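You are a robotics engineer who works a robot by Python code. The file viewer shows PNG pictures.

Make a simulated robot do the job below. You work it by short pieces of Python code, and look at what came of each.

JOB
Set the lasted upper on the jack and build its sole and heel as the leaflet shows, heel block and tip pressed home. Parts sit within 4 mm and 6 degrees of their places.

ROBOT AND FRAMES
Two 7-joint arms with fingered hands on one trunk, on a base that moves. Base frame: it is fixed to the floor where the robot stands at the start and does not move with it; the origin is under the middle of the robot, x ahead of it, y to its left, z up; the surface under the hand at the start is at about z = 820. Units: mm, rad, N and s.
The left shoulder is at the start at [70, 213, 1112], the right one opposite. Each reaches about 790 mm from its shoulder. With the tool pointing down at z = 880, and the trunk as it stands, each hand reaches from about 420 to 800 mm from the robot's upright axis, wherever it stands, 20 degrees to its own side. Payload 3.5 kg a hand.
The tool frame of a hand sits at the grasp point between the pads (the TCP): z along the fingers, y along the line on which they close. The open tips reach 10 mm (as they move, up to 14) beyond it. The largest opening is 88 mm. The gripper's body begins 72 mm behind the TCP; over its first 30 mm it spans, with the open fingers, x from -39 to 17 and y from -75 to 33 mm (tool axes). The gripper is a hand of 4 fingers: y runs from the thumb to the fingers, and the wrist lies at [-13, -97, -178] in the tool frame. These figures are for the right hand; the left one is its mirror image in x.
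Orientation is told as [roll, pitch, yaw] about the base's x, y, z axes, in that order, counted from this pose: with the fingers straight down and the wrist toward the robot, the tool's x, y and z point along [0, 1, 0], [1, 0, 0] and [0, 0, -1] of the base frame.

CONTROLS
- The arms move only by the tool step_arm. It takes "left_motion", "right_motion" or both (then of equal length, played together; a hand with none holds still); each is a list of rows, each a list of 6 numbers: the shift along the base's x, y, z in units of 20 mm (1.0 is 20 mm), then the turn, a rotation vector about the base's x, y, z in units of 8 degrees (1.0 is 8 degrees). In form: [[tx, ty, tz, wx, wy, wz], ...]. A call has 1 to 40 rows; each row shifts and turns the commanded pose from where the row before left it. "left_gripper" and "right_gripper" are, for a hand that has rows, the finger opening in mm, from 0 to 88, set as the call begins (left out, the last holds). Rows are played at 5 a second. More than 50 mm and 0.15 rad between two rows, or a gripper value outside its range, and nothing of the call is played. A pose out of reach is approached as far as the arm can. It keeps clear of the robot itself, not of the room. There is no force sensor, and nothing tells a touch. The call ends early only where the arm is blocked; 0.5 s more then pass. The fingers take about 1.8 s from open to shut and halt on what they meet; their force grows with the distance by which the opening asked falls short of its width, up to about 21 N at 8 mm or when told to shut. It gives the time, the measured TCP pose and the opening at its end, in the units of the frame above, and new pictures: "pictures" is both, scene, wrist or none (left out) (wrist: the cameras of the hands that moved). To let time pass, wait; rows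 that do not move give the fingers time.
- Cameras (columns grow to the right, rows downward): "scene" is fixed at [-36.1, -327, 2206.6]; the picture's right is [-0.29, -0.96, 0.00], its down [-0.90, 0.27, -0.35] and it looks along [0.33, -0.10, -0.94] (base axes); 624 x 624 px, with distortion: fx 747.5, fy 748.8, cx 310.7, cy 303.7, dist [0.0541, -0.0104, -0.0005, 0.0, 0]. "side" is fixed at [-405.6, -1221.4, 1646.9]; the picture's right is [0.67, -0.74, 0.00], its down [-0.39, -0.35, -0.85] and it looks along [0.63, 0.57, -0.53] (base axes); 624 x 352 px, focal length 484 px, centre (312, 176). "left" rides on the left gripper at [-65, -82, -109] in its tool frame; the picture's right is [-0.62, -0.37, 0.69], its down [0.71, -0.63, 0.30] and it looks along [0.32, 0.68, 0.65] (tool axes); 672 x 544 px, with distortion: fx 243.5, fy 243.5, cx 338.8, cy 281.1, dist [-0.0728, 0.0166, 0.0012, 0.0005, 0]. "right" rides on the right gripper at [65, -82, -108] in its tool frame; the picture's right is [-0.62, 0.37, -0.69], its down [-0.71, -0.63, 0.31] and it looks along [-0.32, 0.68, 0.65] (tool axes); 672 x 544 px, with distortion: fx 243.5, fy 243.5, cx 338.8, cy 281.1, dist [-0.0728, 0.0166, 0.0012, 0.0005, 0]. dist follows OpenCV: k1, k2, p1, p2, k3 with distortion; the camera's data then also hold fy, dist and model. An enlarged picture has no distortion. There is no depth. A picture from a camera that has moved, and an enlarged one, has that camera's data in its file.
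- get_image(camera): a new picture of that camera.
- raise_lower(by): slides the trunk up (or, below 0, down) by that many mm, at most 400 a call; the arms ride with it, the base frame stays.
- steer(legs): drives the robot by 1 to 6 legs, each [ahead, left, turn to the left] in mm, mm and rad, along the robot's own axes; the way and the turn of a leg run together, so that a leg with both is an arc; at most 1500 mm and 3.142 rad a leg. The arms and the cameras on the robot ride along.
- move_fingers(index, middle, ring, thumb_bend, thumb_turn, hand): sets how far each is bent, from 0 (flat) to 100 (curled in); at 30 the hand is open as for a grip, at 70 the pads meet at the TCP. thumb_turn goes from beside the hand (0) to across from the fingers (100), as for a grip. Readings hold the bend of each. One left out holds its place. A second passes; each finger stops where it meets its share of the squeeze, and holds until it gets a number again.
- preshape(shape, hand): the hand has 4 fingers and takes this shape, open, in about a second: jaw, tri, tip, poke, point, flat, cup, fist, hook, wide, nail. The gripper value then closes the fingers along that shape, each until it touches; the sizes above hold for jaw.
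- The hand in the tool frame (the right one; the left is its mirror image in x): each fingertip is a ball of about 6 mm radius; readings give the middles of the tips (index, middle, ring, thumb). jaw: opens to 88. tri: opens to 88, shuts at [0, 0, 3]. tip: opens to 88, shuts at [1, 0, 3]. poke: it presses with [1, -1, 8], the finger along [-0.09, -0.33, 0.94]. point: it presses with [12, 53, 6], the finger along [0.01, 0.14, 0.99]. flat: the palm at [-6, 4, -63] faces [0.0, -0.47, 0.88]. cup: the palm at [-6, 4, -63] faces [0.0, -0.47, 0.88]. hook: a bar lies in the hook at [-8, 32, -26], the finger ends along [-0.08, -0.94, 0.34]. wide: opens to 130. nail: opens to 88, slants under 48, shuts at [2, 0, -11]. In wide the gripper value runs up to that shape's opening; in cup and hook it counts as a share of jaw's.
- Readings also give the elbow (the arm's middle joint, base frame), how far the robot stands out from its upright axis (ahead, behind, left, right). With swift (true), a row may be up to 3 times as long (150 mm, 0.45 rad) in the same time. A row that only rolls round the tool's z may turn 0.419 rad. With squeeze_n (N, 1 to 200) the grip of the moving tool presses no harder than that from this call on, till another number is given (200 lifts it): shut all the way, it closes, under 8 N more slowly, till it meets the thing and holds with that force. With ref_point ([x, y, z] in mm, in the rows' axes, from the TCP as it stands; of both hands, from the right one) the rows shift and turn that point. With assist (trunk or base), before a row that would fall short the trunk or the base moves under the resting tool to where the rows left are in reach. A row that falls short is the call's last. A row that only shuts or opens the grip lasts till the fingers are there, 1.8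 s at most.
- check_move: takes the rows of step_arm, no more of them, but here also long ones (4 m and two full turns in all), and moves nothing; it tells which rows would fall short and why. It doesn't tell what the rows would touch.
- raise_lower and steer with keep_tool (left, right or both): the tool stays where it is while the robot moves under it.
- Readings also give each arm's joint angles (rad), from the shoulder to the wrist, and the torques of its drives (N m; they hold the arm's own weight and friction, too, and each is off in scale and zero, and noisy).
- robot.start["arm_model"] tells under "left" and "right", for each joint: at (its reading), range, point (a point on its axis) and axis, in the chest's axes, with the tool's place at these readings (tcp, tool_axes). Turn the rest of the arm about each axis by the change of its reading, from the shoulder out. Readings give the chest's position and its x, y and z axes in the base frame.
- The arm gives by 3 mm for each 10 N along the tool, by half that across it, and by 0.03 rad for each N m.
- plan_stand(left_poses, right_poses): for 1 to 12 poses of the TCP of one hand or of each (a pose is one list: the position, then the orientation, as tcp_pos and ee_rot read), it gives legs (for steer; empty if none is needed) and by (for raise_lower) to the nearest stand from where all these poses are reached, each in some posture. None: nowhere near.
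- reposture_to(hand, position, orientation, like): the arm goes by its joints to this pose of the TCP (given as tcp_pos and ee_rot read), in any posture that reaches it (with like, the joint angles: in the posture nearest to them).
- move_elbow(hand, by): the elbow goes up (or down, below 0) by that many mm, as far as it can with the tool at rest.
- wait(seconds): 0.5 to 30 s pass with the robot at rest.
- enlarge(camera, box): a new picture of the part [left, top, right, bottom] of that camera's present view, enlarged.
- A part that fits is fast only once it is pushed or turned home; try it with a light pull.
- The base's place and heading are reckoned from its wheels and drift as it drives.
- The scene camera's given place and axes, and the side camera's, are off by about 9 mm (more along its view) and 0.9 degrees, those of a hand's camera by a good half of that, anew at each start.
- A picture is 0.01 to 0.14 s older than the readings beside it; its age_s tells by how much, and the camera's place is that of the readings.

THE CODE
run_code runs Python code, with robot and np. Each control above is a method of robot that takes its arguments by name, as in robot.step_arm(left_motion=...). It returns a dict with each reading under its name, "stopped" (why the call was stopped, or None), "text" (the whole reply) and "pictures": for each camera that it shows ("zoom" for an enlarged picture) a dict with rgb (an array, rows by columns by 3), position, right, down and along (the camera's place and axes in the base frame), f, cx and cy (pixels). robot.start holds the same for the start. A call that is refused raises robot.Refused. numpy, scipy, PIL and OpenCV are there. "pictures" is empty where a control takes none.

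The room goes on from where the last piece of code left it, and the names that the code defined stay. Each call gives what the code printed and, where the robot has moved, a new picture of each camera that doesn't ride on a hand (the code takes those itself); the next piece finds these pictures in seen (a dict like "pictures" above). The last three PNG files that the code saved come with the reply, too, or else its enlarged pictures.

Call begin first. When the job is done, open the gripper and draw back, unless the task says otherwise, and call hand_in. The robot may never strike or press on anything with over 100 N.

Request:
begin()

```text
The code runs in /workdir/runs/start0.
clock: 0.0
left_tcp_pos: [464.2, -66.6, 1084.0]
left_ee_rot: [0.003, -0.001, 0.0]
left_finger_gap: 87.6
left_shape: jaw
left_bend: [30.0, 30.0, 30.0, 30.0, 97.0]
left_fingertips: [[-5.2, 49.5, 2.4], [8.9, 50.0, 2.9], [23.2, 49.7, -0.2], [0.2, -50.0, 0.3]]
left_joint angles: [2.684, -0.138, 1.047, 1.667, 0.941, -0.407, 0.241]
left_joint torques: [8.44, 4.93, 2.43, -6.38, 0.07, 0.39, 0.16]
left_elbow: [211.4, 148.0, 1366.1]
right_tcp_pos: [375.2, -418.8, 1141.3]
right_ee_rot: [0.001, 0.002, 0.0]
right_finger_gap: 87.4
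right_shape: jaw
right_bend: [30.0, 30.0, 30.0, 30.0, 97.0]
right_fingertips: [[5.2, 49.4, 1.6], [-8.5, 49.6, 2.5], [-22.8, 50.1, 0.2], [0.3, -49.7, 0.8]]
right_joint angles: [2.964, -0.086, -1.171, 1.962, -0.977, -0.567, -0.326]
right_joint torques: [5.84, -3.58, -1.68, -5.28, -0.23, 0.38, 0.01]
right_elbow: [131.3, -211.4, 1401.9]
trunk travel left (down, up): [-675.0, 165.0]
robot x, y, heading: [-3.2, 0.1, 0.002]
stands out: [528.0, 265.0, 271.0, 477.0]
chest position: [3.5, -1.4, 1111.9]
chest axes: [[1.0, 0.0, -0.0021], [0.0, 1.0, 0.0014], [0.0021, -0.0014, 1.0]]
at 0 s; pictures: scene, side
```

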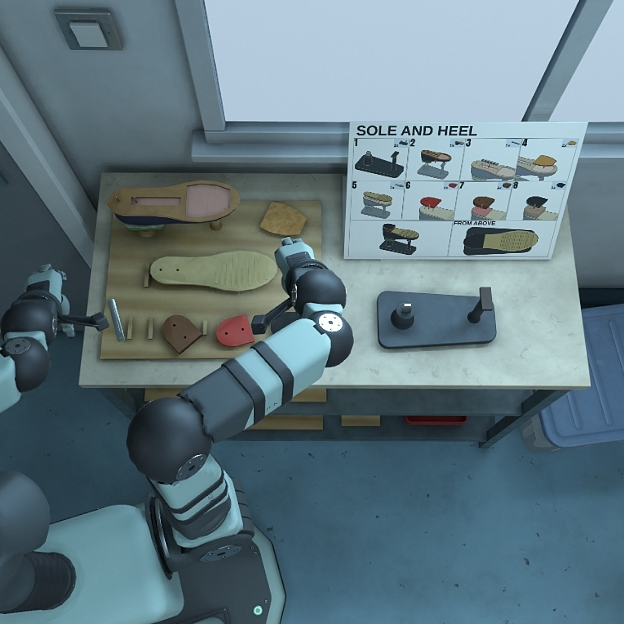

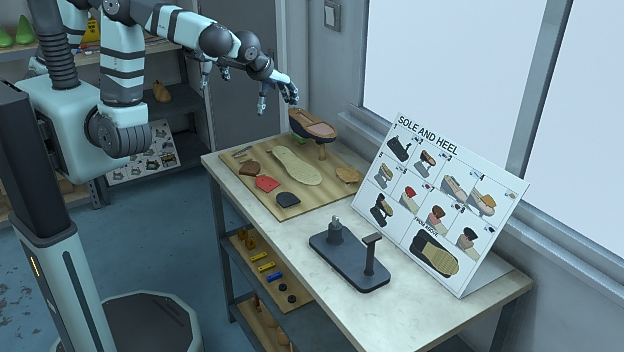

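```python
import numpy as np, cv2
from PIL import Image
def save(p,name): Image.fromarray(p['rgb']).save(name)
r=robot.enlarge(camera='scene',box=[340,115,595,270])
print(r['text']); save(r['pictures']['zoom'],'a.png')
r=robot.enlarge(camera='scene',box=[90,165,340,375]); save(r['pictures']['zoom'],'b.png')
r=robot.enlarge(camera='side',box=[340,100,540,305]); save(r['pictures']['zoom'],'c.png')
print(robot.start.keys())
print(robot.start['arm_model'])
```

```text
2.47 times; it has an f, cx and cy of its own
dict_keys(['stopped', 'text', 'clock', 'left_tcp_pos', 'left_ee_rot', 'left_finger_gap', 'left_shape', 'left_bend', 'left_fingertips', 'left_joint angles', 'left_joint torques', 'left_elbow', 'right_tcp_pos', 'right_ee_rot', 'right_finger_gap', 'right_shape', 'right_bend', 'right_fingertips', 'right_joint angles', 'right_joint torques', 'right_elbow', 'trunk travel left (down, up)', 'robot x, y, heading', 'stands out', 'chest position', 'chest axes', 'pictures', 'arm_model'])
{'left': {'at': [2.68467, -0.13788, 1.04667, 1.66644, 0.94091, -0.40684, 0.24103], 'range': [[-1.15192, 2.96706], [-0.40143, 2.56563], [-2.56563, 2.56563], [0.03491, 2.51327], [-1.46608, 1.46608], [-2.00713, 2.00713], [-3.00197, 3.00197]], 'point': [[67.6, 146.9, 0.1], [67.6, 214.4, 0.0], [106.1, 202.4, 78.8], [207.5, 149.4, 253.2], [299.6, -43.3, 187.3], [361.9, -50.1, 151.2], [395.1, -50.2, 107.4]], 'axis': [[0.0, -1.0, 0.0014], [-0.8984, 0.0006, 0.4392], [-0.4351, 0.1362, -0.89], [0.808, 0.4953, -0.3192], [0.471, -0.2175, 0.8549], [-0.1898, -0.9714, -0.1426], [-0.6047, 0.0013, 0.7965]], 'slides': [False, False, False, False, False, False, False], 'tcp': [459.4, -63.0, -26.2], 'tool_axes': [[-0.0002, 1.0, -0.0018], [1.0, 0.0002, 0.0036], [0.0036, -0.0018, -1.0]]}, 'right': {'at': [2.96322, -0.0857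, -1.17112, 1.96105, -0.97669, -0.56653, -0.3262], 'range': [[-1.15192, 2.96706], [-0.40143, 2.56563], [-2.56563, 2.56563], [0.03491, 2.51327], [-1.46608, 1.46608], [-2.00713, 2.00713], [-3.00197, 3.00197]], 'point': [[67.6, -143.9, 0.5], [67.6, -211.4, 0.6], [83.1, -203.7, 87.4], [130.6, -212.2, 290.3], [206.3, -415.4, 236.2], [272.5, -427.9, 209.8], [305.7, -428.0, 166.0]], 'axis': [[0.0, -1.0, 0.0014], [0.9845, -0.0002, -0.1753], [0.1746, 0.087, 0.9808], [0.9011, 0.3874, -0.1948], [-0.3125, 0.2687, -0.9111], [-0.2553, -0.9476, -0.1919], [0.6043, -0.0015, -0.7968]], 'slides': [False, False, False, False, False, False, False], 'tcp': [369.9, -415.6, 32.3], 'tool_axes': [[-0.0001, 1.0, -0.0019], [1.0, 0.0001, 0.0031], [0.0031, -0.0019, -1.0]]}}
at 0 s; pictures: a.png, b.png, c.png
```

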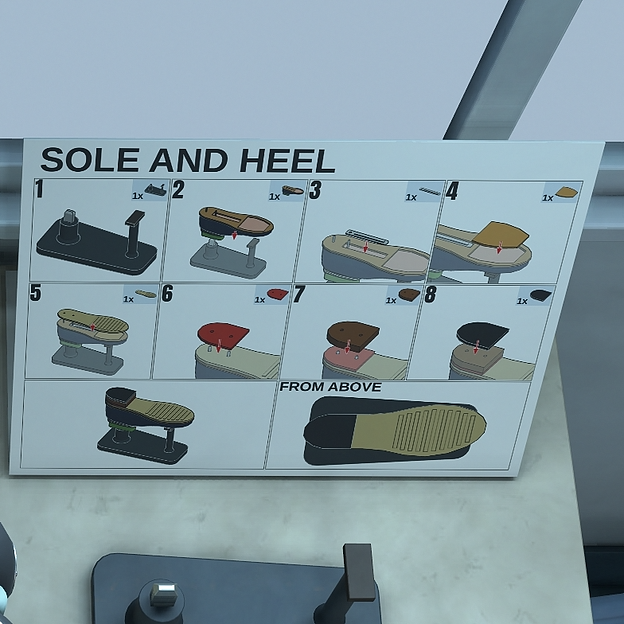

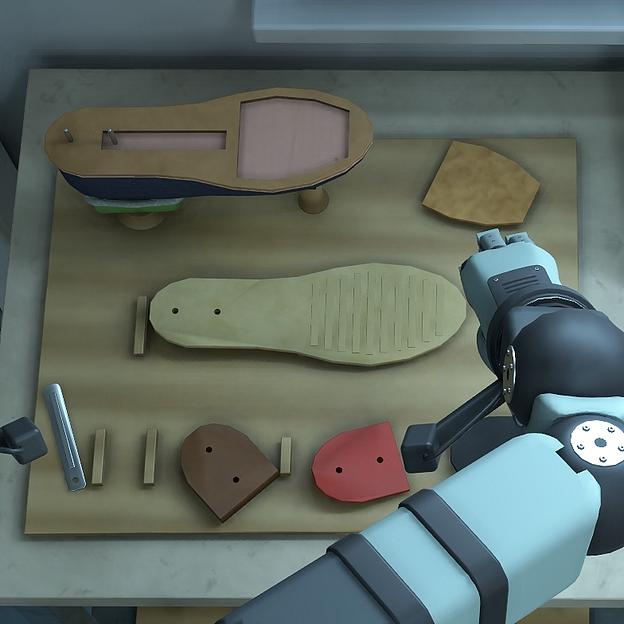

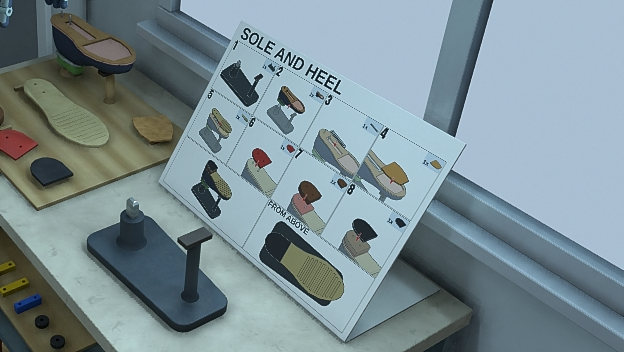

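```python
def zoom(cam,box,name):
    r=robot.enlarge(camera=cam,box=box); p=r['pictures']['zoom']; save(p,name); return p
zoom('scene',[345,130,465,225],'a.png')
zoom('scene',[455,130,585,225],'b.png')
zoom('scene',[350,175,570,265],'c.png')
```

```text
at 0 s; pictures: a.png, b.png, c.png
```

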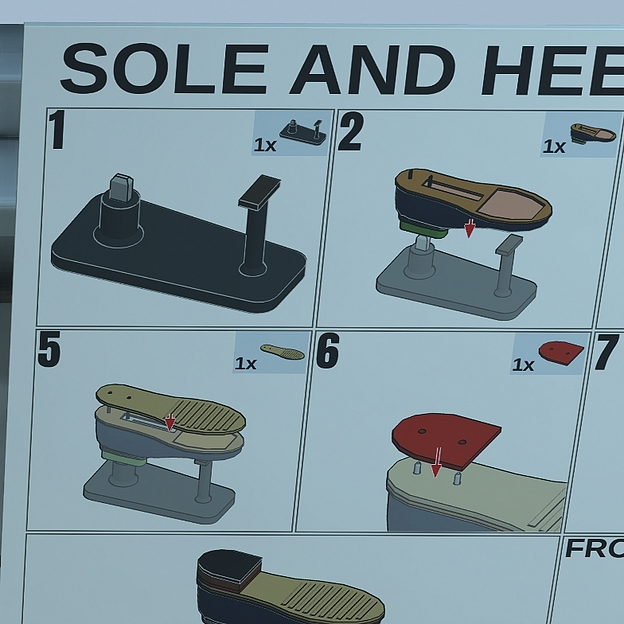

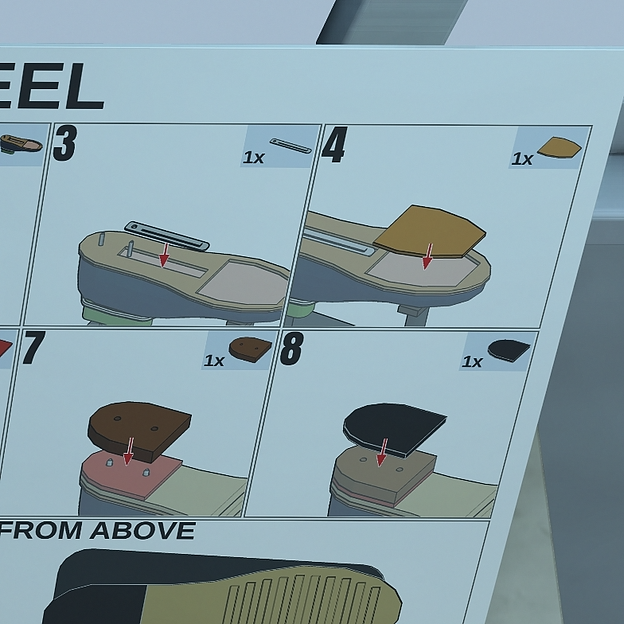

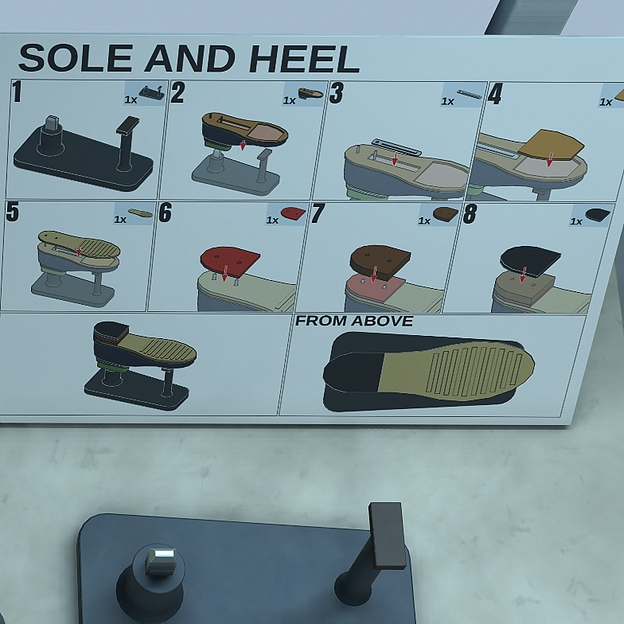

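```python
for c in ['left','right']:
    r=robot.get_image(camera=c); p=r['pictures'][c]; save(p,c+'.png'); print({k:v for k,v in p.items() if k!='rgb'})
print({k:v for k,v in robot.start['pictures']['scene'].items() if k!='rgb'})
print({k:v for k,v in robot.start['pictures']['side'].items() if k!='rgb'})
p=zoom('side',[205,95,375,230],'a.png')
print({k:v for k,v in p.items() if k!='rgb'})
```

```text
{'position': array([ 382.7, -131.1, 1189.2]), 'right': array([-0.3701, -0.6186, -0.6931]), 'down': array([-0.6288,  0.716 , -0.3032]), 'along': array([ 0.6838,  0.3237, -0.6539]), 'f': 243.5, 'cx': 338.8, 'cy': 281.1, 'fy': 243.5, 'dist': array([-0.0728,  0.0166,  0.0012,  0.0005,  0.    ]), 'model': 'radial', 'age_s': 0.084}
{'position': array([ 291.7, -353.5, 1249.4]), 'right': array([ 0.3684, -0.6213,  0.6915]), 'down': array([-0.6293, -0.7142, -0.3065]), 'along': array([ 0.6844, -0.3222, -0.6542]), 'f': 243.5, 'cx': 338.8, 'cy': 281.1, 'fy': 243.5, 'dist': array([-0.0728,  0.0166,  0.0012,  0.0005,  0.    ]), 'model': 'radial', 'age_s': 0.099}
{'position': array([ -36.1, -327. , 2206.6]), 'right': array([-0.2851, -0.9585,  0.    ]), 'down': array([-0.8991,  0.2675, -0.3465]), 'along': array([ 0.3321, -0.0988, -0.9381]), 'f': 747.5, 'cx': 310.7, 'cy': 303.7, 'fy': 748.8, 'dist': array([ 0.0541, -0.0104, -0.0005,  0.    ,  0.    ]), 'model': 'radial', 'age_s': 0.09}
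{'position': array([ -405.6, -1221.4,  1646.9]), 'right': array([ 0.6681, -0.7441,  0.    ]), 'down': array([-0.3947, -0.3544, -0.8477]), 'along': array([ 0.6308,  0.5664, -0.5305]), 'f': 483.6, 'cx': 312.0, 'cy': 176.0, 'age_s': 0.093}
{'position': array([ -405.6, -1221.4,  1646.9]), 'right': array([ 0.6681, -0.7441,  0.    ]), 'down': array([-0.3947, -0.3544, -0.8477]), 'along': array([ 0.6308,  0.5664, -0.5305]), 'f': 1260.8, 'cx': 369.4, 'cy': 211.2, 'age_s': 0.093}
at 0 s; pictures: left.png, right.png, a.png
```

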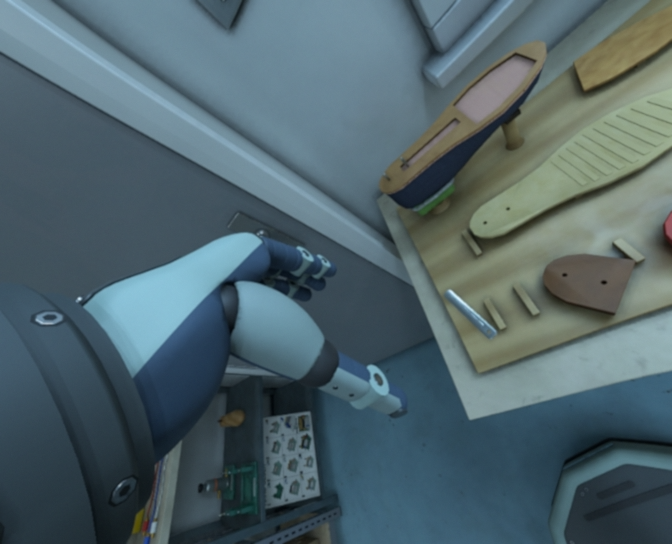

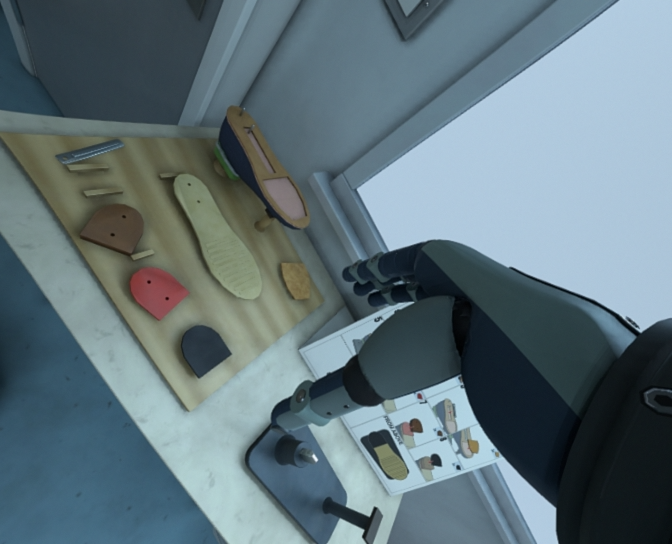

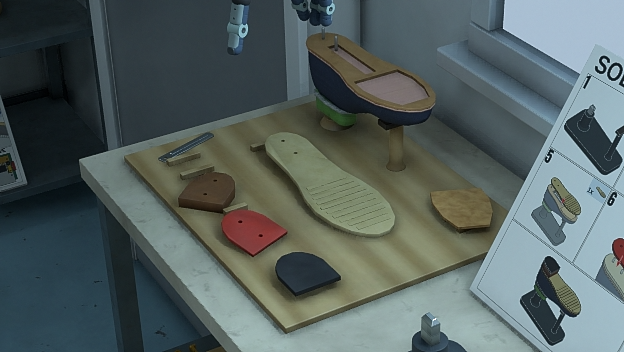

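```python
from scipy.spatial.transform import Rotation as Rot
def Kd(p):
    K=np.array([[p['f'],0,p['cx']],[0,p.get('fy',p['f']),p['cy']],[0,0,1.]])
    d=np.array(p.get('dist',np.zeros(5)),float) if p.get('dist') is not None else np.zeros(5)
    return K,d
def Rc(p): return np.array([p['right'],p['down'],p['along']],float).T
def ray(p,uv):
    K,d=Kd(p)
    n=cv2.undistortPointsIter(np.array([[uv]],float),K,d,None,None,(3,50,1e-9))[0,0]
    v=Rc(p)@np.array([n[0],n[1],1.]); return np.array(p['position'],float),v/np.linalg.norm(v)
def onz(p,uv,z):
    o,v=ray(p,uv); return o+v*(z-o[2])/v[2]
def proj(p,X):
    K,d=Kd(p); X=np.atleast_2d(np.array(X,float))
    Xc=(X-np.array(p['position']))@Rc(p)
    return cv2.projectPoints(Xc.reshape(-1,1,3),np.zeros(3),np.zeros(3),K,d)[0].reshape(-1,2)
def tri(*obs):
    A=np.zeros((3,3));b=np.zeros(3);rs=[]
    for p,uv in obs:
        o,v=ray(p,uv);M=np.eye(3)-np.outer(v,v);A+=M;b+=M@o;rs.append((o,M))
    X=np.linalg.solve(A,b)
    return X,[round(float(np.linalg.norm(M@(X-o))),1) for o,M in rs]
np.set_printoptions(precision=1,suppress=True,linewidth=150)
s1=zoom('side',[225,135,295,200],'a.png')
s2=zoom('side',[280,100,370,190],'b.png')
s3=zoom('side',[300,205,400,300],'c.png')
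```

```text
at 0 s; pictures: a.png, b.png, c.png
```

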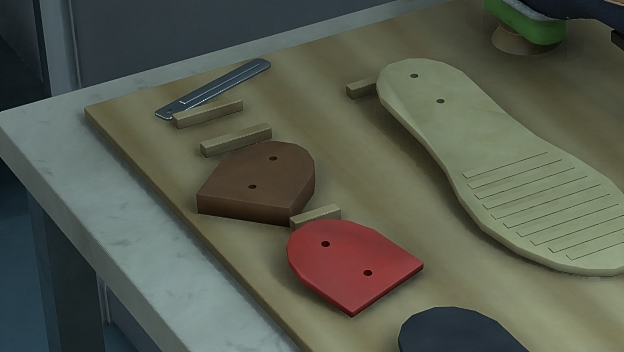

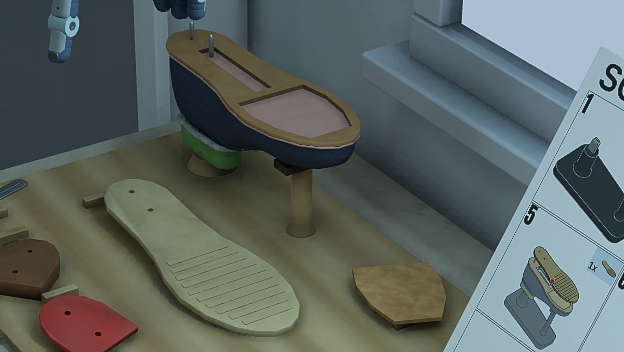

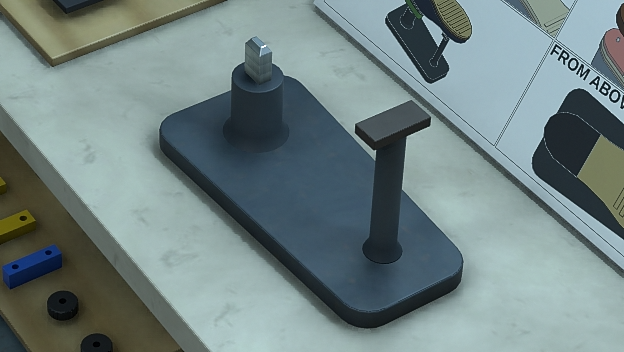

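```python
S0=robot.start['pictures']['scene']; D0=robot.start['pictures']['side']
for n,uv,z in [('tblFL',(80,386),820),('tblFR',(590,387),820),('tblBL',(102,174),820),('boardFL',(100,359),826),('boardBR',(321,201),826),('leafL',(344,259),820),('leafR',(552,260),820),('shank',(117,320),830),('brown',(181,334),845),('red',(235,331),838),('sole',(213,270),838),('cork',(283,219),838),('jackbase',(437,319),835)]:
    print(n,onz(S0,uv,z))
print('jack pin',tri((S0,(406,306)),(D0,(336,216))))
print('jack rest',tri((S0,(486,299)),(D0,(372,238))))
print('pin1',tri((S0,(116,197)),(D0,(293,104))))
print('leaf top L',tri((S0,(349,122)),(D0,(398,112))),'R',tri((S0,(589,122)),(D0,(530,184))))
print('leaf bot R',tri((S0,(552,260)),(D0,(460,298))))
print('table FL',tri((S0,(80,386)),(D0,(201,156))))
print('table BR',onz(D0,(534,280),820))
z1=zoom('scene',[95,285,215,365],'a.png')
z2=zoom('scene',[100,170,250,250],'b.png')
z3=zoom('scene',[370,270,510,360],'c.png')
```

```text
tblFL [420.3  -7.8 820. ]
tblFR [ 144.4 -930.   820. ]
tblBL [ 857.3 -135.7  820. ]
boardFL [459.6 -55.  826. ]
boardBR [ 663.5 -557.4  826. ]
leafL [ 527.7 -565.   820. ]
leafR [ 406.  -964.4  820. ]
shank [ 526.1 -102.1  830. ]
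brown [ 457.5 -215.4  845. ]
red [ 436.3 -315.5  838. ]
sole [ 571.8 -305.8  838. ]
cork [ 640.3 -469.4  838. ]
jackbase [ 349.4 -697.1  835. ]
jack pin (array([ 357.9, -623.2,  926.9]), [5.9, 5.9])
jack rest (array([ 321.7, -757.6,  952.8]), [6.2, 6.2])
pin1 (array([ 683.3, -169.5,  991.6]), [9.9, 9.9])
leaf top L (array([ 647.8, -596.3, 1103.4]), [7.1, 7.1]) R (array([ 536.7, -994.6, 1095.6]), [3.4, 3.4])
leaf bot R (array([ 396.8, -952.5,  839.4]), [3.7, 3.7])
table FL (array([401.8, -10. , 847.5]), [10.1, 10.1])
table BR [  583.5 -1049.    820. ]
at 0 s; pictures: a.png, b.png, c.png
```

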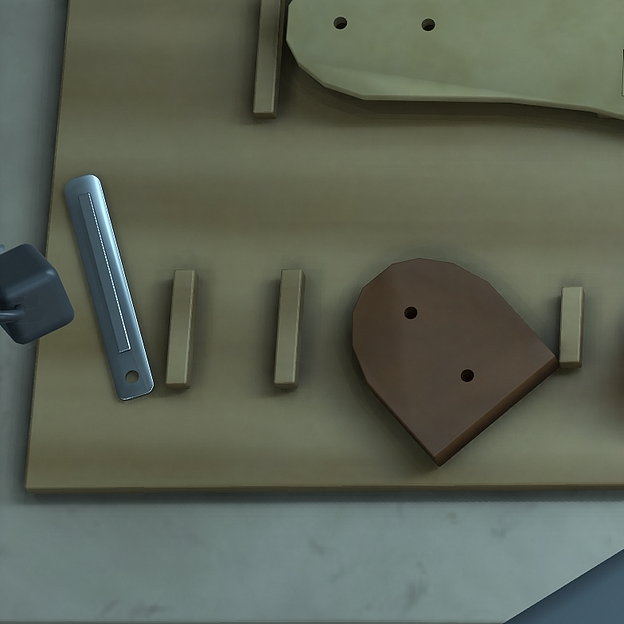

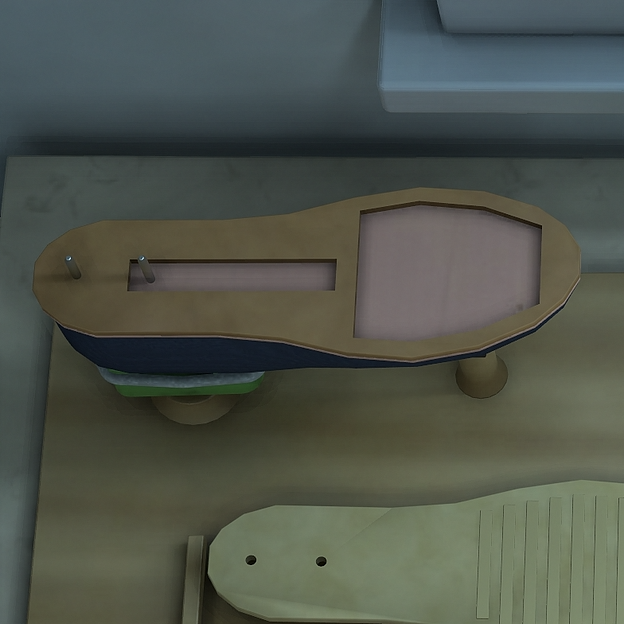

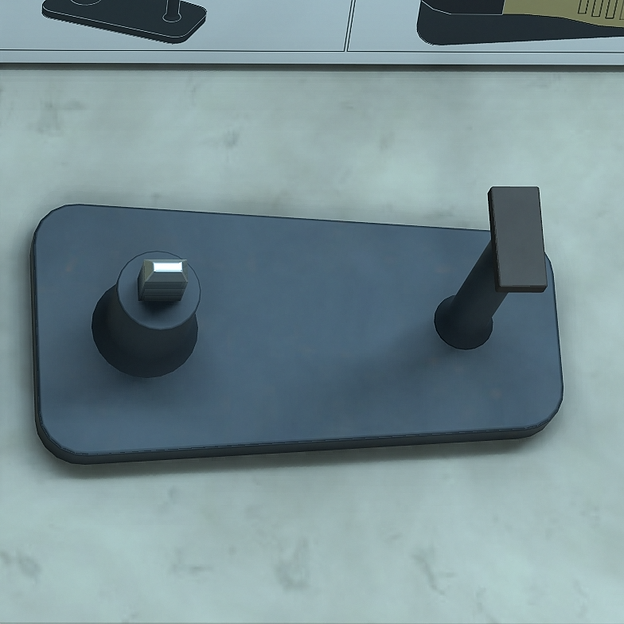

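```python
th=np.radians(-16.6)
RT=np.array([[np.cos(th),-np.sin(th),0],[np.sin(th),np.cos(th),0],[0,0,1]])
def T2B(v): return RT@np.array(v,float)
def B2T(v): return RT.T@np.array(v,float)
def pose(T,yawdeg): return list(T2B(T))+[0,0,th+np.radians(yawdeg)]
poses=[pose((710,-50,950),0),pose((710,-50,1030),0),pose((520,-540,950),0),pose((520,-540,1050),0),pose((533,52,830),104),pose((747,-267,835),-20),pose((635,-100,835),0),pose((500,-76,835),-50),pose((520,-650,980),0),pose((510,-180,835),15)]
r=robot.plan_stand(right_poses=poses);print(r['text'])
r=robot.plan_stand(right_poses=poses[:4]+poses[5:]);print(r['text'])
import inspect
print([m for m in dir(robot) if not m.startswith('_')])
```

```text
legs: [[75.0, 0.0, 0.0]]
by: 0.0
legs: [[75.0, 0.0, 0.0]]
by: 0.0
['Refused', 'start']
at 0 s; pictures: scene, side
```

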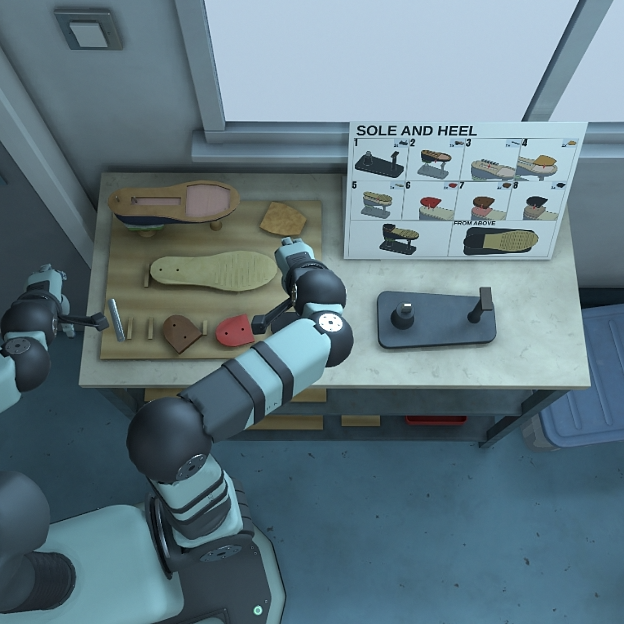

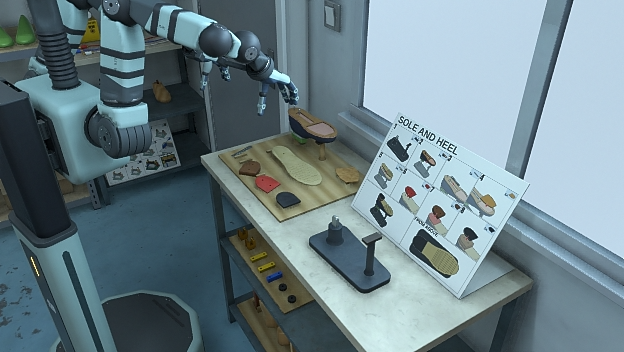

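```python
from scipy.optimize import least_squares
AM=robot.start['arm_model']
R0=np.array([[0,1,0],[1,0,0],[0,0,-1.]]).T
def rpy2R(e): return Rot.from_euler('xyz',e).as_matrix()@R0
def R2rpy(R): return Rot.from_matrix(R@R0.T).as_euler('xyz')
def fk(hand,q):
    m=AM[hand]; R=np.eye(3); t=np.zeros(3); pts=[]
    for i in range(7):
        a=np.array(m['axis'][i]); a=a/np.linalg.norm(a); p=np.array(m['point'][i])
        pts.append(R@p+t)
        Ri=Rot.from_rotvec(a*(q[i]-m['at'][i])).as_matrix()
        t=t+R@(p-Ri@p); R=R@Ri
    return R@np.array(m['tcp'])+t, R@np.array(m['tool_axes']).T, np.array(pts)
def ik(hand,p,R,q0=None,w=0.5):
    m=AM[hand]; lo,hi=np.array(m['range']).T
    q0=np.array(m['at'] if q0 is None else q0)
    def f(q):
        pp,RR,_=fk(hand,q)
        return np.r_[pp-p,200*Rot.from_matrix(RR@R.T).as_rotvec(),w*(q-q0)]
    s=least_squares(f,np.clip(q0,lo+.06,hi-.06),bounds=(lo+.05,hi-.05))
    return s.x,np.linalg.norm(s.fun[:6])
tests=[((710,-50,950),0),((520,-540,950),0),((520,-540,1050),0),((533,52,830),104),((747,-267,835),-20),((635,-100,835),0),((500,-76,835),-50),((520,-650,980),0),((510,-180,835),15),((520,-470,990),0)]
for st in [(50,-150,1112),(50,-220,1112),(70,-180,1060)]:
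    print(st)
    for T,y in tests:
        q,e=ik('right',np.array(T)-np.array(st),rpy2R([0,0,np.radians(y)]))
        print('  ',T,y,np.round(q,2).tolist(),round(e,1),'elbow',fk('right',q)[2][3]+st)
print(B2T(onz(S0,(285,590),230)),B2T(onz(S0,(272,545),230)), B2T(onz(S0,(300,438),150)))
```

```text
(50, -150, 1112)
   (710, -50, 950) 0 [1.44, -0.35, 2.52, 0.46, 0.66, 1.2, -1.83] 4.1 elbow [ 389.6 -244.  1101.2]
   (520, -540, 950) 0 [2.46, 0.04, -0.86, 1.99, -0.82, 0.04, -0.35] 0.0 elbow [ 317.3 -393.7 1329.3]
   (520, -540, 1050) 0 [2.66, -0.05, -0.93, 1.91, -0.86, -0.24, -0.23] 0.0 elbow [ 269.6 -370.7 1367. ]
   (533, 52, 830) 104 [1.68, -0.35, 0.88, 0.78, 0.28, -0.78, -1.62] 0.2 elbow [ 387.4 -238.9 1122.9]
   (747, -267, 835) -20 [1.83, -0.35, -0.22, 0.9, 0.11, -0.42, 0.64] 0.0 elbow [ 394.7 -265.7 1156.5]
   (635, -100, 835) 0 [2.0, -0.35, 0.55, 1.28, 0.61, -0.04, 0.19] 0.0 elbow [ 374.4 -245.4 1205. ]
   (500, -76, 835) -50 [1.89, -0.35, 1.08, 1.43, 1.42, -0.04, 1.0] 37.0 elbow [ 376.3 -235.8 1184.9]
   (520, -650, 980) 0 [2.5, 0.33, -0.95, 1.64, -0.85, -0.22, -0.4] 0.0 elbow [ 293.5 -480.  1319.8]
   (510, -180, 835) 15 [2.37, -0.35, 0.33, 2.07, 0.13, 0.39, 0.23] 0.0 elbow [ 327.2 -250.8 1290.8]
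   (520, -470, 990) 0 [2.57, -0.22, -0.82, 2.11, -0.83, 0.01, -0.18] 0.0 elbow [ 292.1 -317.8 1348.3]
(50, -220, 1112)
   (710, -50, 950) 0 [1.36, -0.35, 2.39, 0.64, 0.64, 1.15, -1.7] 41.2 elbow [ 386.2 -311.3 1075.9]
   (520, -540, 950) 0 [2.48, -0.18, -0.78, 2.13, -0.8, 0.13, -0.22] 0.0 elbow [ 314.6 -397.2 1331.5]
   (520, -540, 1050) 0 [2.69, -0.25, -0.86, 2.05, -0.86, -0.17, -0.11] 0.0 elbow [ 260.7 -378.3 1366.8]
   (533, 52, 830) 104 [1.58, -0.35, 1.16, 0.8, 0.49, -0.53, -1.84] 38.8 elbow [ 385.7 -305.  1104.6]
   (747, -267, 835) -20 [1.63, -0.35, 0.31, 0.45, 0.73, -0.44, 0.06] 2.4 elbow [ 392.8 -321.6 1101.1]
   (635, -100, 835) 0 [1.59, -0.35, 1.31, 0.74, 1.11, 0.36, -0.49] 0.1 elbow [ 385.2 -303.7 1111. ]
   (500, -76, 835) -50 [1.8, -0.35, 1.21, 1.32, 1.42, 0.08, 0.92] 71.3 elbow [ 380.7 -304.4 1163. ]
   (520, -650, 980) 0 [2.51, 0.13, -0.92, 1.87, -0.84, -0.1, -0.36] 0.0 elbow [ 301.5 -490.7 1337.5]
   (510, -180, 835) 15 [2.29, -0.35, 0.58, 1.92, 0.42, 0.29, 0.29] 0.0 elbow [ 337.3 -314.7 1273.8]
   (520, -470, 990) 0 [2.69, -0.35, -0.58, 2.2, -0.67, 0.04, -0.03] 0.0 elbow [ 262.7 -344.4 1356. ]
(70, -180, 1060)
   (710, -50, 950) 0 [1.52, -0.35, 2.52, 0.55, 0.94, 1.23, -1.54] 20.1 elbow [ 409.7 -273.9 1069.3]
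   (520, -540, 950) 0 [2.61, -0.11, -0.9, 2.11, -0.85, -0.06, -0.31] 0.0 elbow [ 302.  -381.  1307.1]
   (520, -540, 1050) 0 [2.79, -0.17, -0.96, 1.95, -0.91, -0.36, -0.15] 0.0 elbow [ 253.4 -365.  1332.2]
   (533, 52, 830) 104 [1.77, -0.35, 1.07, 0.87, 0.47, -0.72, -1.67] 5.1 elbow [ 403.3 -266.  1100.3]
   (747, -267, 835) -20 [2.02, -0.35, 0.02, 1.05, 0.3, -0.42, 0.51] 0.0 elbow [ 399.3 -289.1 1155.1]
   (635, -100, 835) 0 [2.11, -0.35, 0.72, 1.3, 0.76, -0.1, 0.17] 0.0 elbow [ 380.6 -271.7 1181.1]
   (500, -76, 835) -50 [2.05, -0.35, 1.18, 1.51, 1.42, -0.16, 1.05] 49.2 elbow [ 380.  -264.7 1175. ]
   (520, -650, 980) 0 [2.64, 0.19, -1.02, 1.77, -0.88, -0.29, -0.38] 0.0 elbow [ 288.4 -471.6 1302.9]
   (510, -180, 835) 15 [2.58, -0.35, 0.49, 2.13, 0.2, 0.26, 0.33] 0.0 elbow [ 304.7 -276.7 1277. ]
   (520, -470, 990) 0 [2.74, -0.35, -0.82, 2.18, -0.86, -0.12, -0.11] 0.0 elbow [ 266.7 -309.3 1314.6]
[  40.9 -260.6  230. ] [ 144.9 -226.6  230. ] [ 425.8 -294.1  150. ]
at 0 s; pictures: none, as the robot has not moved
```

```python
def evalstand(st,hd,tests,hand='right',verbose=True):
    Rh=Rot.from_euler('z',hd,degrees=True).as_matrix(); out=[]
    for T,y in tests:
        q,e=ik(hand,Rh.T@(np.array(T)-np.array(st)),rpy2R([0,0,np.radians(y-hd)]))
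        lo,hi=np.array(AM[hand]['range']).T
        if verbose: print('  ',T,y,np.round(q,2).tolist(),round(e,1),'elbow',Rh@fk(hand,q)[2][3]+st)
        out.append(round(e,1))
    return out
for st,hd in [((72,21,1112),16.6),((60,-40,1112),5),((70,-50,1112),0),((70,-80,1112),10)]:
    print(st,hd); evalstand(st,hd,tests)
```

```text
(72, 21, 1112) 16.6
   (710, -50, 950) 0 [2.36, -0.35, -0.5, 1.71, -0.39, -0.09, 0.51] 0.0 elbow [ 379.1  -15.3 1294.8]
   (520, -540, 950) 0 [2.84, 0.76, -1.43, 1.53, -0.85, -0.34, -0.65] 0.0 elbow [ 320.5 -359.3 1296.6]
   (520, -540, 1050) 0 [2.92, 0.62, -1.51, 1.42, -0.96, -0.54, -0.45] 0.0 elbow [ 301.6 -333.4 1331. ]
   (533, 52, 830) 104 [2.06, -0.27, -0.48, 1.72, -1.21, -0.13, -1.15] 0.0 elbow [ 432.7  -22.4 1226. ]
   (747, -267, 835) -20 [2.0, 0.1, -0.65, 1.48, -0.29, 0.05, 0.5] 0.0 elbow [ 473.6 -130.  1214.8]
   (635, -100, 835) 0 [2.17, -0.35, -0.51, 2.03, -0.37, 0.39, 0.42] 0.0 elbow [ 408.1   -7.  1251.6]
   (500, -76, 835) -50 [2.37, -0.35, 0.3, 2.29, 0.61, -0.05, 1.59] 0.0 elbow [ 366.7    2.9 1291.2]
   (520, -650, 980) 0 [2.92, 1.25, -1.61, 0.45, -1.24, -0.64, -0.08] 5.3 elbow [ 292.5 -435.5 1177.1]
   (510, -180, 835) 15 [2.24, 0.13, -0.73, 2.46, -0.93, 0.61, -0.78] 0.0 elbow [ 444.6 -147.8 1275.3]
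   (520, -470, 990) 0 [2.82, 0.49, -1.41, 1.82, -0.85, -0.28, -0.63] 0.0 elbow [ 322.4 -296.3 1345.5]
(60, -40, 1112) 5
   (710, -50, 950) 0 [2.29, -0.35, 0.02, 1.31, 0.05, -0.35, 0.41] 0.0 elbow [ 363.2 -122.8 1273.1]
   (520, -540, 950) 0 [2.53, 0.44, -1.05, 1.73, -0.84, -0.16, -0.52] 0.0 elbow [ 316.5 -378.4 1314.8]
   (520, -540, 1050) 0 [2.71, 0.33, -1.12, 1.64, -0.87, -0.4, -0.39] 0.0 elbow [ 279.6 -353.9 1353.5]
   (533, 52, 830) 104 [2.01, -0.35, -0.08, 1.32, -0.94, -0.35, -0.94] 0.0 elbow [ 399.8 -122.5 1204.5]
   (747, -267, 835) -20 [1.91, -0.2, -0.53, 1.21, -0.22, -0.15, 0.7] 0.0 elbow [ 424.4 -174.4 1185.4]
   (635, -100, 835) 0 [2.22, -0.35, 0.02, 1.73, 0.07, 0.13, 0.43] 0.0 elbow [ 373.4 -122.  1257.6]
   (500, -76, 835) -50 [2.2, -0.35, 0.69, 1.87, 1.05, -0.22, 1.34] 0.0 elbow [ 366.4 -105.9 1253.9]
   (520, -650, 980) 0 [2.61, 0.77, -1.03, 1.19, -0.82, -0.51, -0.47] 0.0 elbow [ 276.5 -457.  1273. ]
   (510, -180, 835) 15 [2.31, -0.35, -0.31, 2.3, -0.54, 0.59, -0.13] 0.0 elbow [ 361.9 -131.8 1281.2]
   (520, -470, 990) 0 [2.6, 0.18, -1.05, 1.95, -0.84, -0.13, -0.45] 0.0 elbow [ 309.9 -308.9 1351. ]
(70, -50, 1112) 0
   (710, -50, 950) 0 [2.25, -0.35, 0.26, 1.21, 0.26, -0.38, 0.26] 0.0 elbow [ 368.8 -152.7 1263.1]
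   (520, -540, 950) 0 [2.47, 0.33, -0.96, 1.76, -0.85, -0.12, -0.49] 0.0 elbow [ 318.1 -379.7 1315.9]
   (520, -540, 1050) 0 [2.66, 0.24, -1.03, 1.67, -0.88, -0.37, -0.35] 0.0 elbow [ 279.7 -355.8 1355. ]
   (533, 52, 830) 104 [1.99, -0.35, 0.14, 1.27, -0.75, -0.47, -1.01] 0.0 elbow [ 400.6 -155.9 1199.7]
   (747, -267, 835) -20 [1.89, -0.31, -0.5, 1.16, -0.2, -0.2, 0.74] 0.0 elbow [ 416.4 -185.3 1178.9]
   (635, -100, 835) 0 [2.21, -0.35, 0.2, 1.66, 0.2, 0.1, 0.37] 0.0 elbow [ 375.  -154.3 1254.2]
   (500, -76, 835) -50 [2.07, -0.35, 0.88, 1.75, 1.29, -0.16, 1.23] 0.0 elbow [ 382.5 -138.8 1226.1]
   (520, -650, 980) 0 [2.51, 0.66, -0.95, 1.25, -0.85, -0.46, -0.44] 0.0 elbow [ 279.9 -460.3 1280.1]
   (510, -180, 835) 15 [2.37, -0.35, -0.1, 2.26, -0.36, 0.55, -0.06] 0.0 elbow [ 352.3 -162.3 1291.4]
   (520, -470, 990) 0 [2.57, 0.08, -0.96, 1.97, -0.85, -0.1, -0.4] 0.0 elbow [ 309.2 -308.9 1349.6]
(70, -80, 1112) 10
   (710, -50, 950) 0 [2.33, -0.35, 0.04, 1.39, 0.1, -0.33, 0.46] 0.0 elbow [ 372.7 -136.9 1281.9]
   (520, -540, 950) 0 [2.62, 0.4, -1.16, 1.94, -0.83, -0.09, -0.61] 0.0 elbow [ 334.8 -389.8 1333.8]
   (520, -540, 1050) 0 [2.79, 0.25, -1.24, 1.85, -0.86, -0.36, -0.46] 0.0 elbow [ 293.5 -356.3 1371.6]
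   (533, 52, 830) 104 [2.04, -0.35, -0.06, 1.39, -0.88, -0.29, -0.91] 0.0 elbow [ 412.1 -132.6 1213.4]
   (747, -267, 835) -20 [1.96, -0.24, -0.54, 1.38, -0.2, -0.08, 0.76] 0.0 elbow [ 436.8 -172.7 1200.3]
   (635, -100, 835) 0 [2.25, -0.35, 0.06, 1.79, 0.15, 0.15, 0.52] 0.0 elbow [ 384.9 -134.  1263.7]
   (500, -76, 835) -50 [2.17, -0.35, 0.74, 1.86, 1.11, -0.27, 1.41] 0.0 elbow [ 383.3 -117.6 1248.8]
   (520, -650, 980) 0 [2.73, 0.68, -1.24, 1.46, -0.85, -0.4, -0.55] 0.0 elbow [ 301.3 -462.6 1304.6]
   (510, -180, 835) 15 [2.36, -0.35, -0.19, 2.38, -0.37, 0.65, 0.03] 0.0 elbow [ 369.8 -143.7 1290.6]
   (520, -470, 990) 0 [2.68, 0.14, -1.14, 2.13, -0.83, -0.09, -0.51] 0.0 elbow [ 322.7 -316.5 1365.5]
at 0 s; pictures: none, as the robot has not moved
```

```python
ST={'last':robot.start}
def upd(r):
    ST['last']=r
    if r.get('stopped'): print('STOPPED:',r['stopped'])
    return r
def cur(h='right'):
    r=ST['last']; return np.array(r[h+'_tcp_pos'],float), rpy2R(r[h+'_ee_rot'])
def show(h='right',tq=False):
    r=ST['last']; p,R=cur(h)
    e=Rot.from_matrix(RT.T@R@R0.T).as_euler('xyz',degrees=True)
    print(h,'T',B2T(p),'rpyT',e,'gap',r[h+'_finger_gap'],'q',np.round(r[h+'_joint angles'],2).tolist(),'t',r['clock'], ('tq %s'%r[h+'_joint torques']) if tq else '')
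def RTy(yaw,pitch=0,roll=0): return RT@Rot.from_euler('xyz',[roll,pitch,yaw],degrees=True).as_matrix()@R0
def rows(dp,rv,step=30,astep=0.11,n=None):
    if n is None: n=max(1,int(np.ceil(np.linalg.norm(dp)/step-1e-6)),int(np.ceil(np.linalg.norm(rv)/astep-1e-6)))
    row=list(np.array(dp,float)/n/20)+list(np.array(rv,float)/n/np.radians(8))
    return [[float(x) for x in row] for _ in range(n)]
def play(h,rs,grip=None,**kw):
    r=None
    for i in range(0,len(rs),40):
        a={h+'_motion':rs[i:i+40]}
        if grip is not None and i==0: a[h+'_gripper']=grip
        r=upd(robot.step_arm(**a,**kw))
        if r.get('stopped'): break
    return r
def goto(T,R=None,h='right',step=30,grip=None,check=True,**kw):
    p,Rn=cur(h)
    if R is None: R=Rn
    rs=rows(T2B(T)-p,Rot.from_matrix(R@Rn.T).as_rotvec(),step)
    r=play(h,rs,grip,**kw); 
    p2,R2=cur(h); e=np.linalg.norm(p2-T2B(T)); ea=np.degrees(np.linalg.norm(Rot.from_matrix(R@R2.T).as_rotvec()))
    if e>3 or ea>1.5: print('OFF by',round(e,1),round(ea,1), r['text'][:300])
    return r
def rel(dT,rotT=(0,0,0),h='right',step=20,grip=None,n=None,**kw):
    return play(h,rows(T2B(dT),T2B(np.radians(rotT)),step,n=n),grip,**kw)
r=goto((380,330,1120),h='left'); print(r['text'])
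r=upd(robot.steer(legs=[[45,-86,np.radians(-8.6)]])); print(r['text'])
show('left');show()
```

```text
clock: 3.2
left_tcp_pos: [457.5, 207.3, 1119.9]
left_ee_rot: [0.003, 0.001, 0.0]
left_finger_gap: 87.6
left_shape: jaw
left_bend: [30.0, 30.0, 30.0, 30.0, 97.0]
left_fingertips: [[-5.2, 49.5, 2.4], [8.9, 50.0, 2.9], [23.2, 49.7, -0.2], [0.2, -50.0, 0.3]]
left_joint angles: [2.829, 0.71, 0.904, 2.042, 1.155, -0.297, -0.332]
left_joint torques: [7.63, -3.44, 5.52, -5.93, -0.31, 0.31, 0.21]
left_elbow: [159.6, 387.8, 1330.2]
right_tcp_pos: [374.8, -417.9, 1141.7]
right_ee_rot: [0.002, 0.002, 0.0]
right_finger_gap: 87.4
right_shape: jaw
right_bend: [30.0, 30.0, 30.0, 30.0, 97.0]
right_fingertips: [[5.2, 49.4, 1.6], [-8.5, 49.6, 2.5], [-22.8, 50.1, 0.2], [0.3, -49.7, 0.8]]
right_joint angles: [2.964, -0.084, -1.169, 1.957, -0.977, -0.569, -0.323]
right_joint torques: [5.99, -3.66, -1.76, -5.3, -0.25, 0.37, -0.02]
right_elbow: [133.5, -215.1, 1398.7]
left joints allow a turn about the tool's z of: [4.189, -1.571]
trunk travel left (down, up): [-675.0, 165.0]
robot x, y, heading: [-3.2, 0.1, 0.002]
stands out: [521.0, 265.0, 462.0, 476.0]
chest position: [1.7, 0.2, 1112.4]
chest axes: [[1.0, 0.0, -0.0019], [0.0, 1.0, 0.0001], [0.0019, -0.0001, 1.0]]
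clock: 5.0
left_tcp_pos: [521.4, 49.8, 1119.1]
left_ee_rot: [0.002, 0.0, -0.152]
left_finger_gap: 87.6
left_shape: jaw
left_bend: [30.0, 30.0, 30.0, 30.0, 97.0]
left_fingertips: [[-5.2, 49.5, 2.4], [8.9, 50.0, 2.9], [23.2, 49.7, -0.2], [0.2, -50.0, 0.3]]
left_joint angles: [2.831, 0.71, 0.904, 2.044, 1.157, -0.297, -0.33]
left_joint torques: [7.63, -2.89, 5.28, -5.57, -0.35, 0.4, 0.15]
left_elbow: [257.8, 269.2, 1332.7]
right_tcp_pos: [344.7, -556.8, 1142.6]
right_ee_rot: [0.001, 0.001, -0.152]
right_finger_gap: 87.4
right_shape: jaw
right_bend: [30.0, 30.0, 30.0, 30.0, 97.0]
right_fingertips: [[5.2, 49.4, 1.6], [-8.5, 49.6, 2.5], [-22.8, 50.1, 0.2], [0.3, -49.7, 0.8]]
right_joint angles: [2.964, -0.082, -1.171, 1.957, -0.977, -0.571, -0.325]
right_joint torques: [5.94, -3.83, -1.53, -5.23, -0.27, 0.4, 0.0]
right_elbow: [137.7, -320.3, 1401.6]
trunk travel left (down, up): [-674.0, 166.0]
robot x, y, heading: [36.0, -87.3, -0.15]
stands out: [520.0, 265.0, 463.0, 475.0]
chest position: [40.1, -87.6, 1111.2]
chest axes: [[0.9885, -0.1513, -0.0015], [0.1513, 0.9885, -0.0004], [0.0015, 0.0001, 1.0]]
left T [ 485.4  196.7 1119.1] rpyT [0.1 0.  7.9] gap 87.6 q [2.83, 0.71, 0.9, 2.04, 1.16, -0.3, -0.33] t 5.0 
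right T [ 489.4 -435.1 1142.6] rpyT [0.1 0.1 7.9] gap 87.4 q [2.96, -0.08, -1.17, 1.96, -0.98, -0.57, -0.32] t 5.0
at 5 s; pictures: scene, side
```

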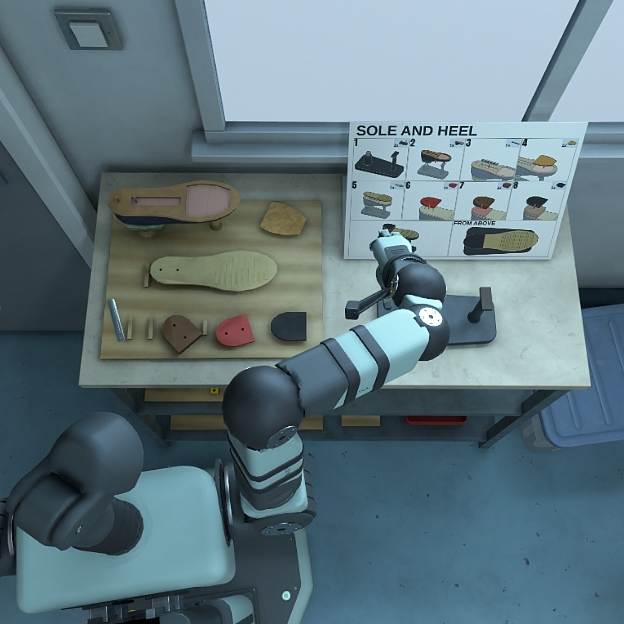

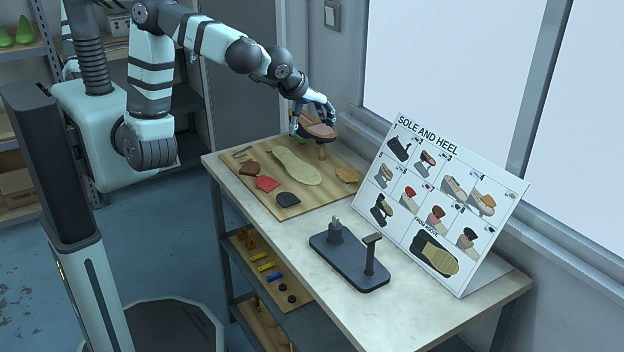

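```python
def snap(cam,box=None):
    if box is None: r=robot.get_image(camera=cam); p=r['pictures'][cam]
    else: r=robot.enlarge(camera=cam,box=[int(round(b)) for b in box]); p=r['pictures']['zoom']
    p=dict(p); p['cam']=cam; p['raw']={k:np.array(p[k],float) for k in ('position','right','down','along')}
    if cam in('left','right'): p['tcp']=cur(cam)
    return p
SZ={'scene':(624,624),'side':(624,352),'left':(672,544),'right':(672,544)}
def boxat(cam,uv,k):
    W,H=SZ[cam]; w,h=W/k,H/k
    l=min(max(uv[0]-w/2,0),W-w); t=min(max(uv[1]-h/2,0),H-h)
    return [l,t,l+w,t+h]
REF={}
for n,uv in [('A',(150,325)),('B',(260,325)),('C',(160,230)),('D',(260,240))]:
    REF['sc'+n]=snap('scene',boxat('scene',uv,5.5))
goto((470,-130,1000),RTy(10)); show()
p=snap('right'); save(p,'a.png')
save(REF['scB'],'b.png')
q=snap('right',boxat('right',proj(p,T2B((508,-178,838)))[0],4)); save(q,'c.png')
print({k:v for k,v in q.items() if k!='rgb'})
```

```text
OFF by 232.8 1.5 clock: 6.9
left_tcp_pos: [520.9, 50.1, 1118.9]
left_ee_rot: [0.0, 0.002, -0.152]
left_finger_gap: 87.6
left_shape: jaw
left_bend: [30.0, 30.0, 30.0, 30.0, 97.0]
left_fingertips: [[-5.2, 49.5, 2.4], [8.9, 50.0, 2.9], [23.2, 49.7, -0.2], [0.2, -50.0, 0.3]]
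left_joint angles: [2.829, 0.71, 0.904, 2.042
right T [ 482.1 -340.3 1099.2] rpyT [0.1 0.2 8.5] gap 87.4 q [2.93, -0.35, -1.06, 2.26, -0.98, -0.38, -0.28] t 6.9 
{'position': array([ 293.6, -389. , 1207.2]), 'right': array([ 0.3, -0.7,  0.7]), 'down': array([-0.7, -0.6, -0.3]), 'along': array([ 0.6, -0.4, -0.7]), 'f': 857.0, 'cx': 1101.6, 'cy': 381.7, 'age_s': 0.099, 'cam': 'right', 'raw': {'position': array([ 293.6, -389. , 1207.2]), 'right': array([ 0.3, -0.7,  0.7]), 'down': array([-0.7, -0.6, -0.3]), 'along': array([ 0.6, -0.4, -0.7])}, 'tcp': (array([ 364.8, -463.8, 1099.2]), array([[ 0.1,  1. , -0. ],
       [ 1. , -0.1,  0. ],
       [ 0. , -0. , -1. ]]))}
at 7 s; pictures: scene, side, a.png, b.png, c.png
```

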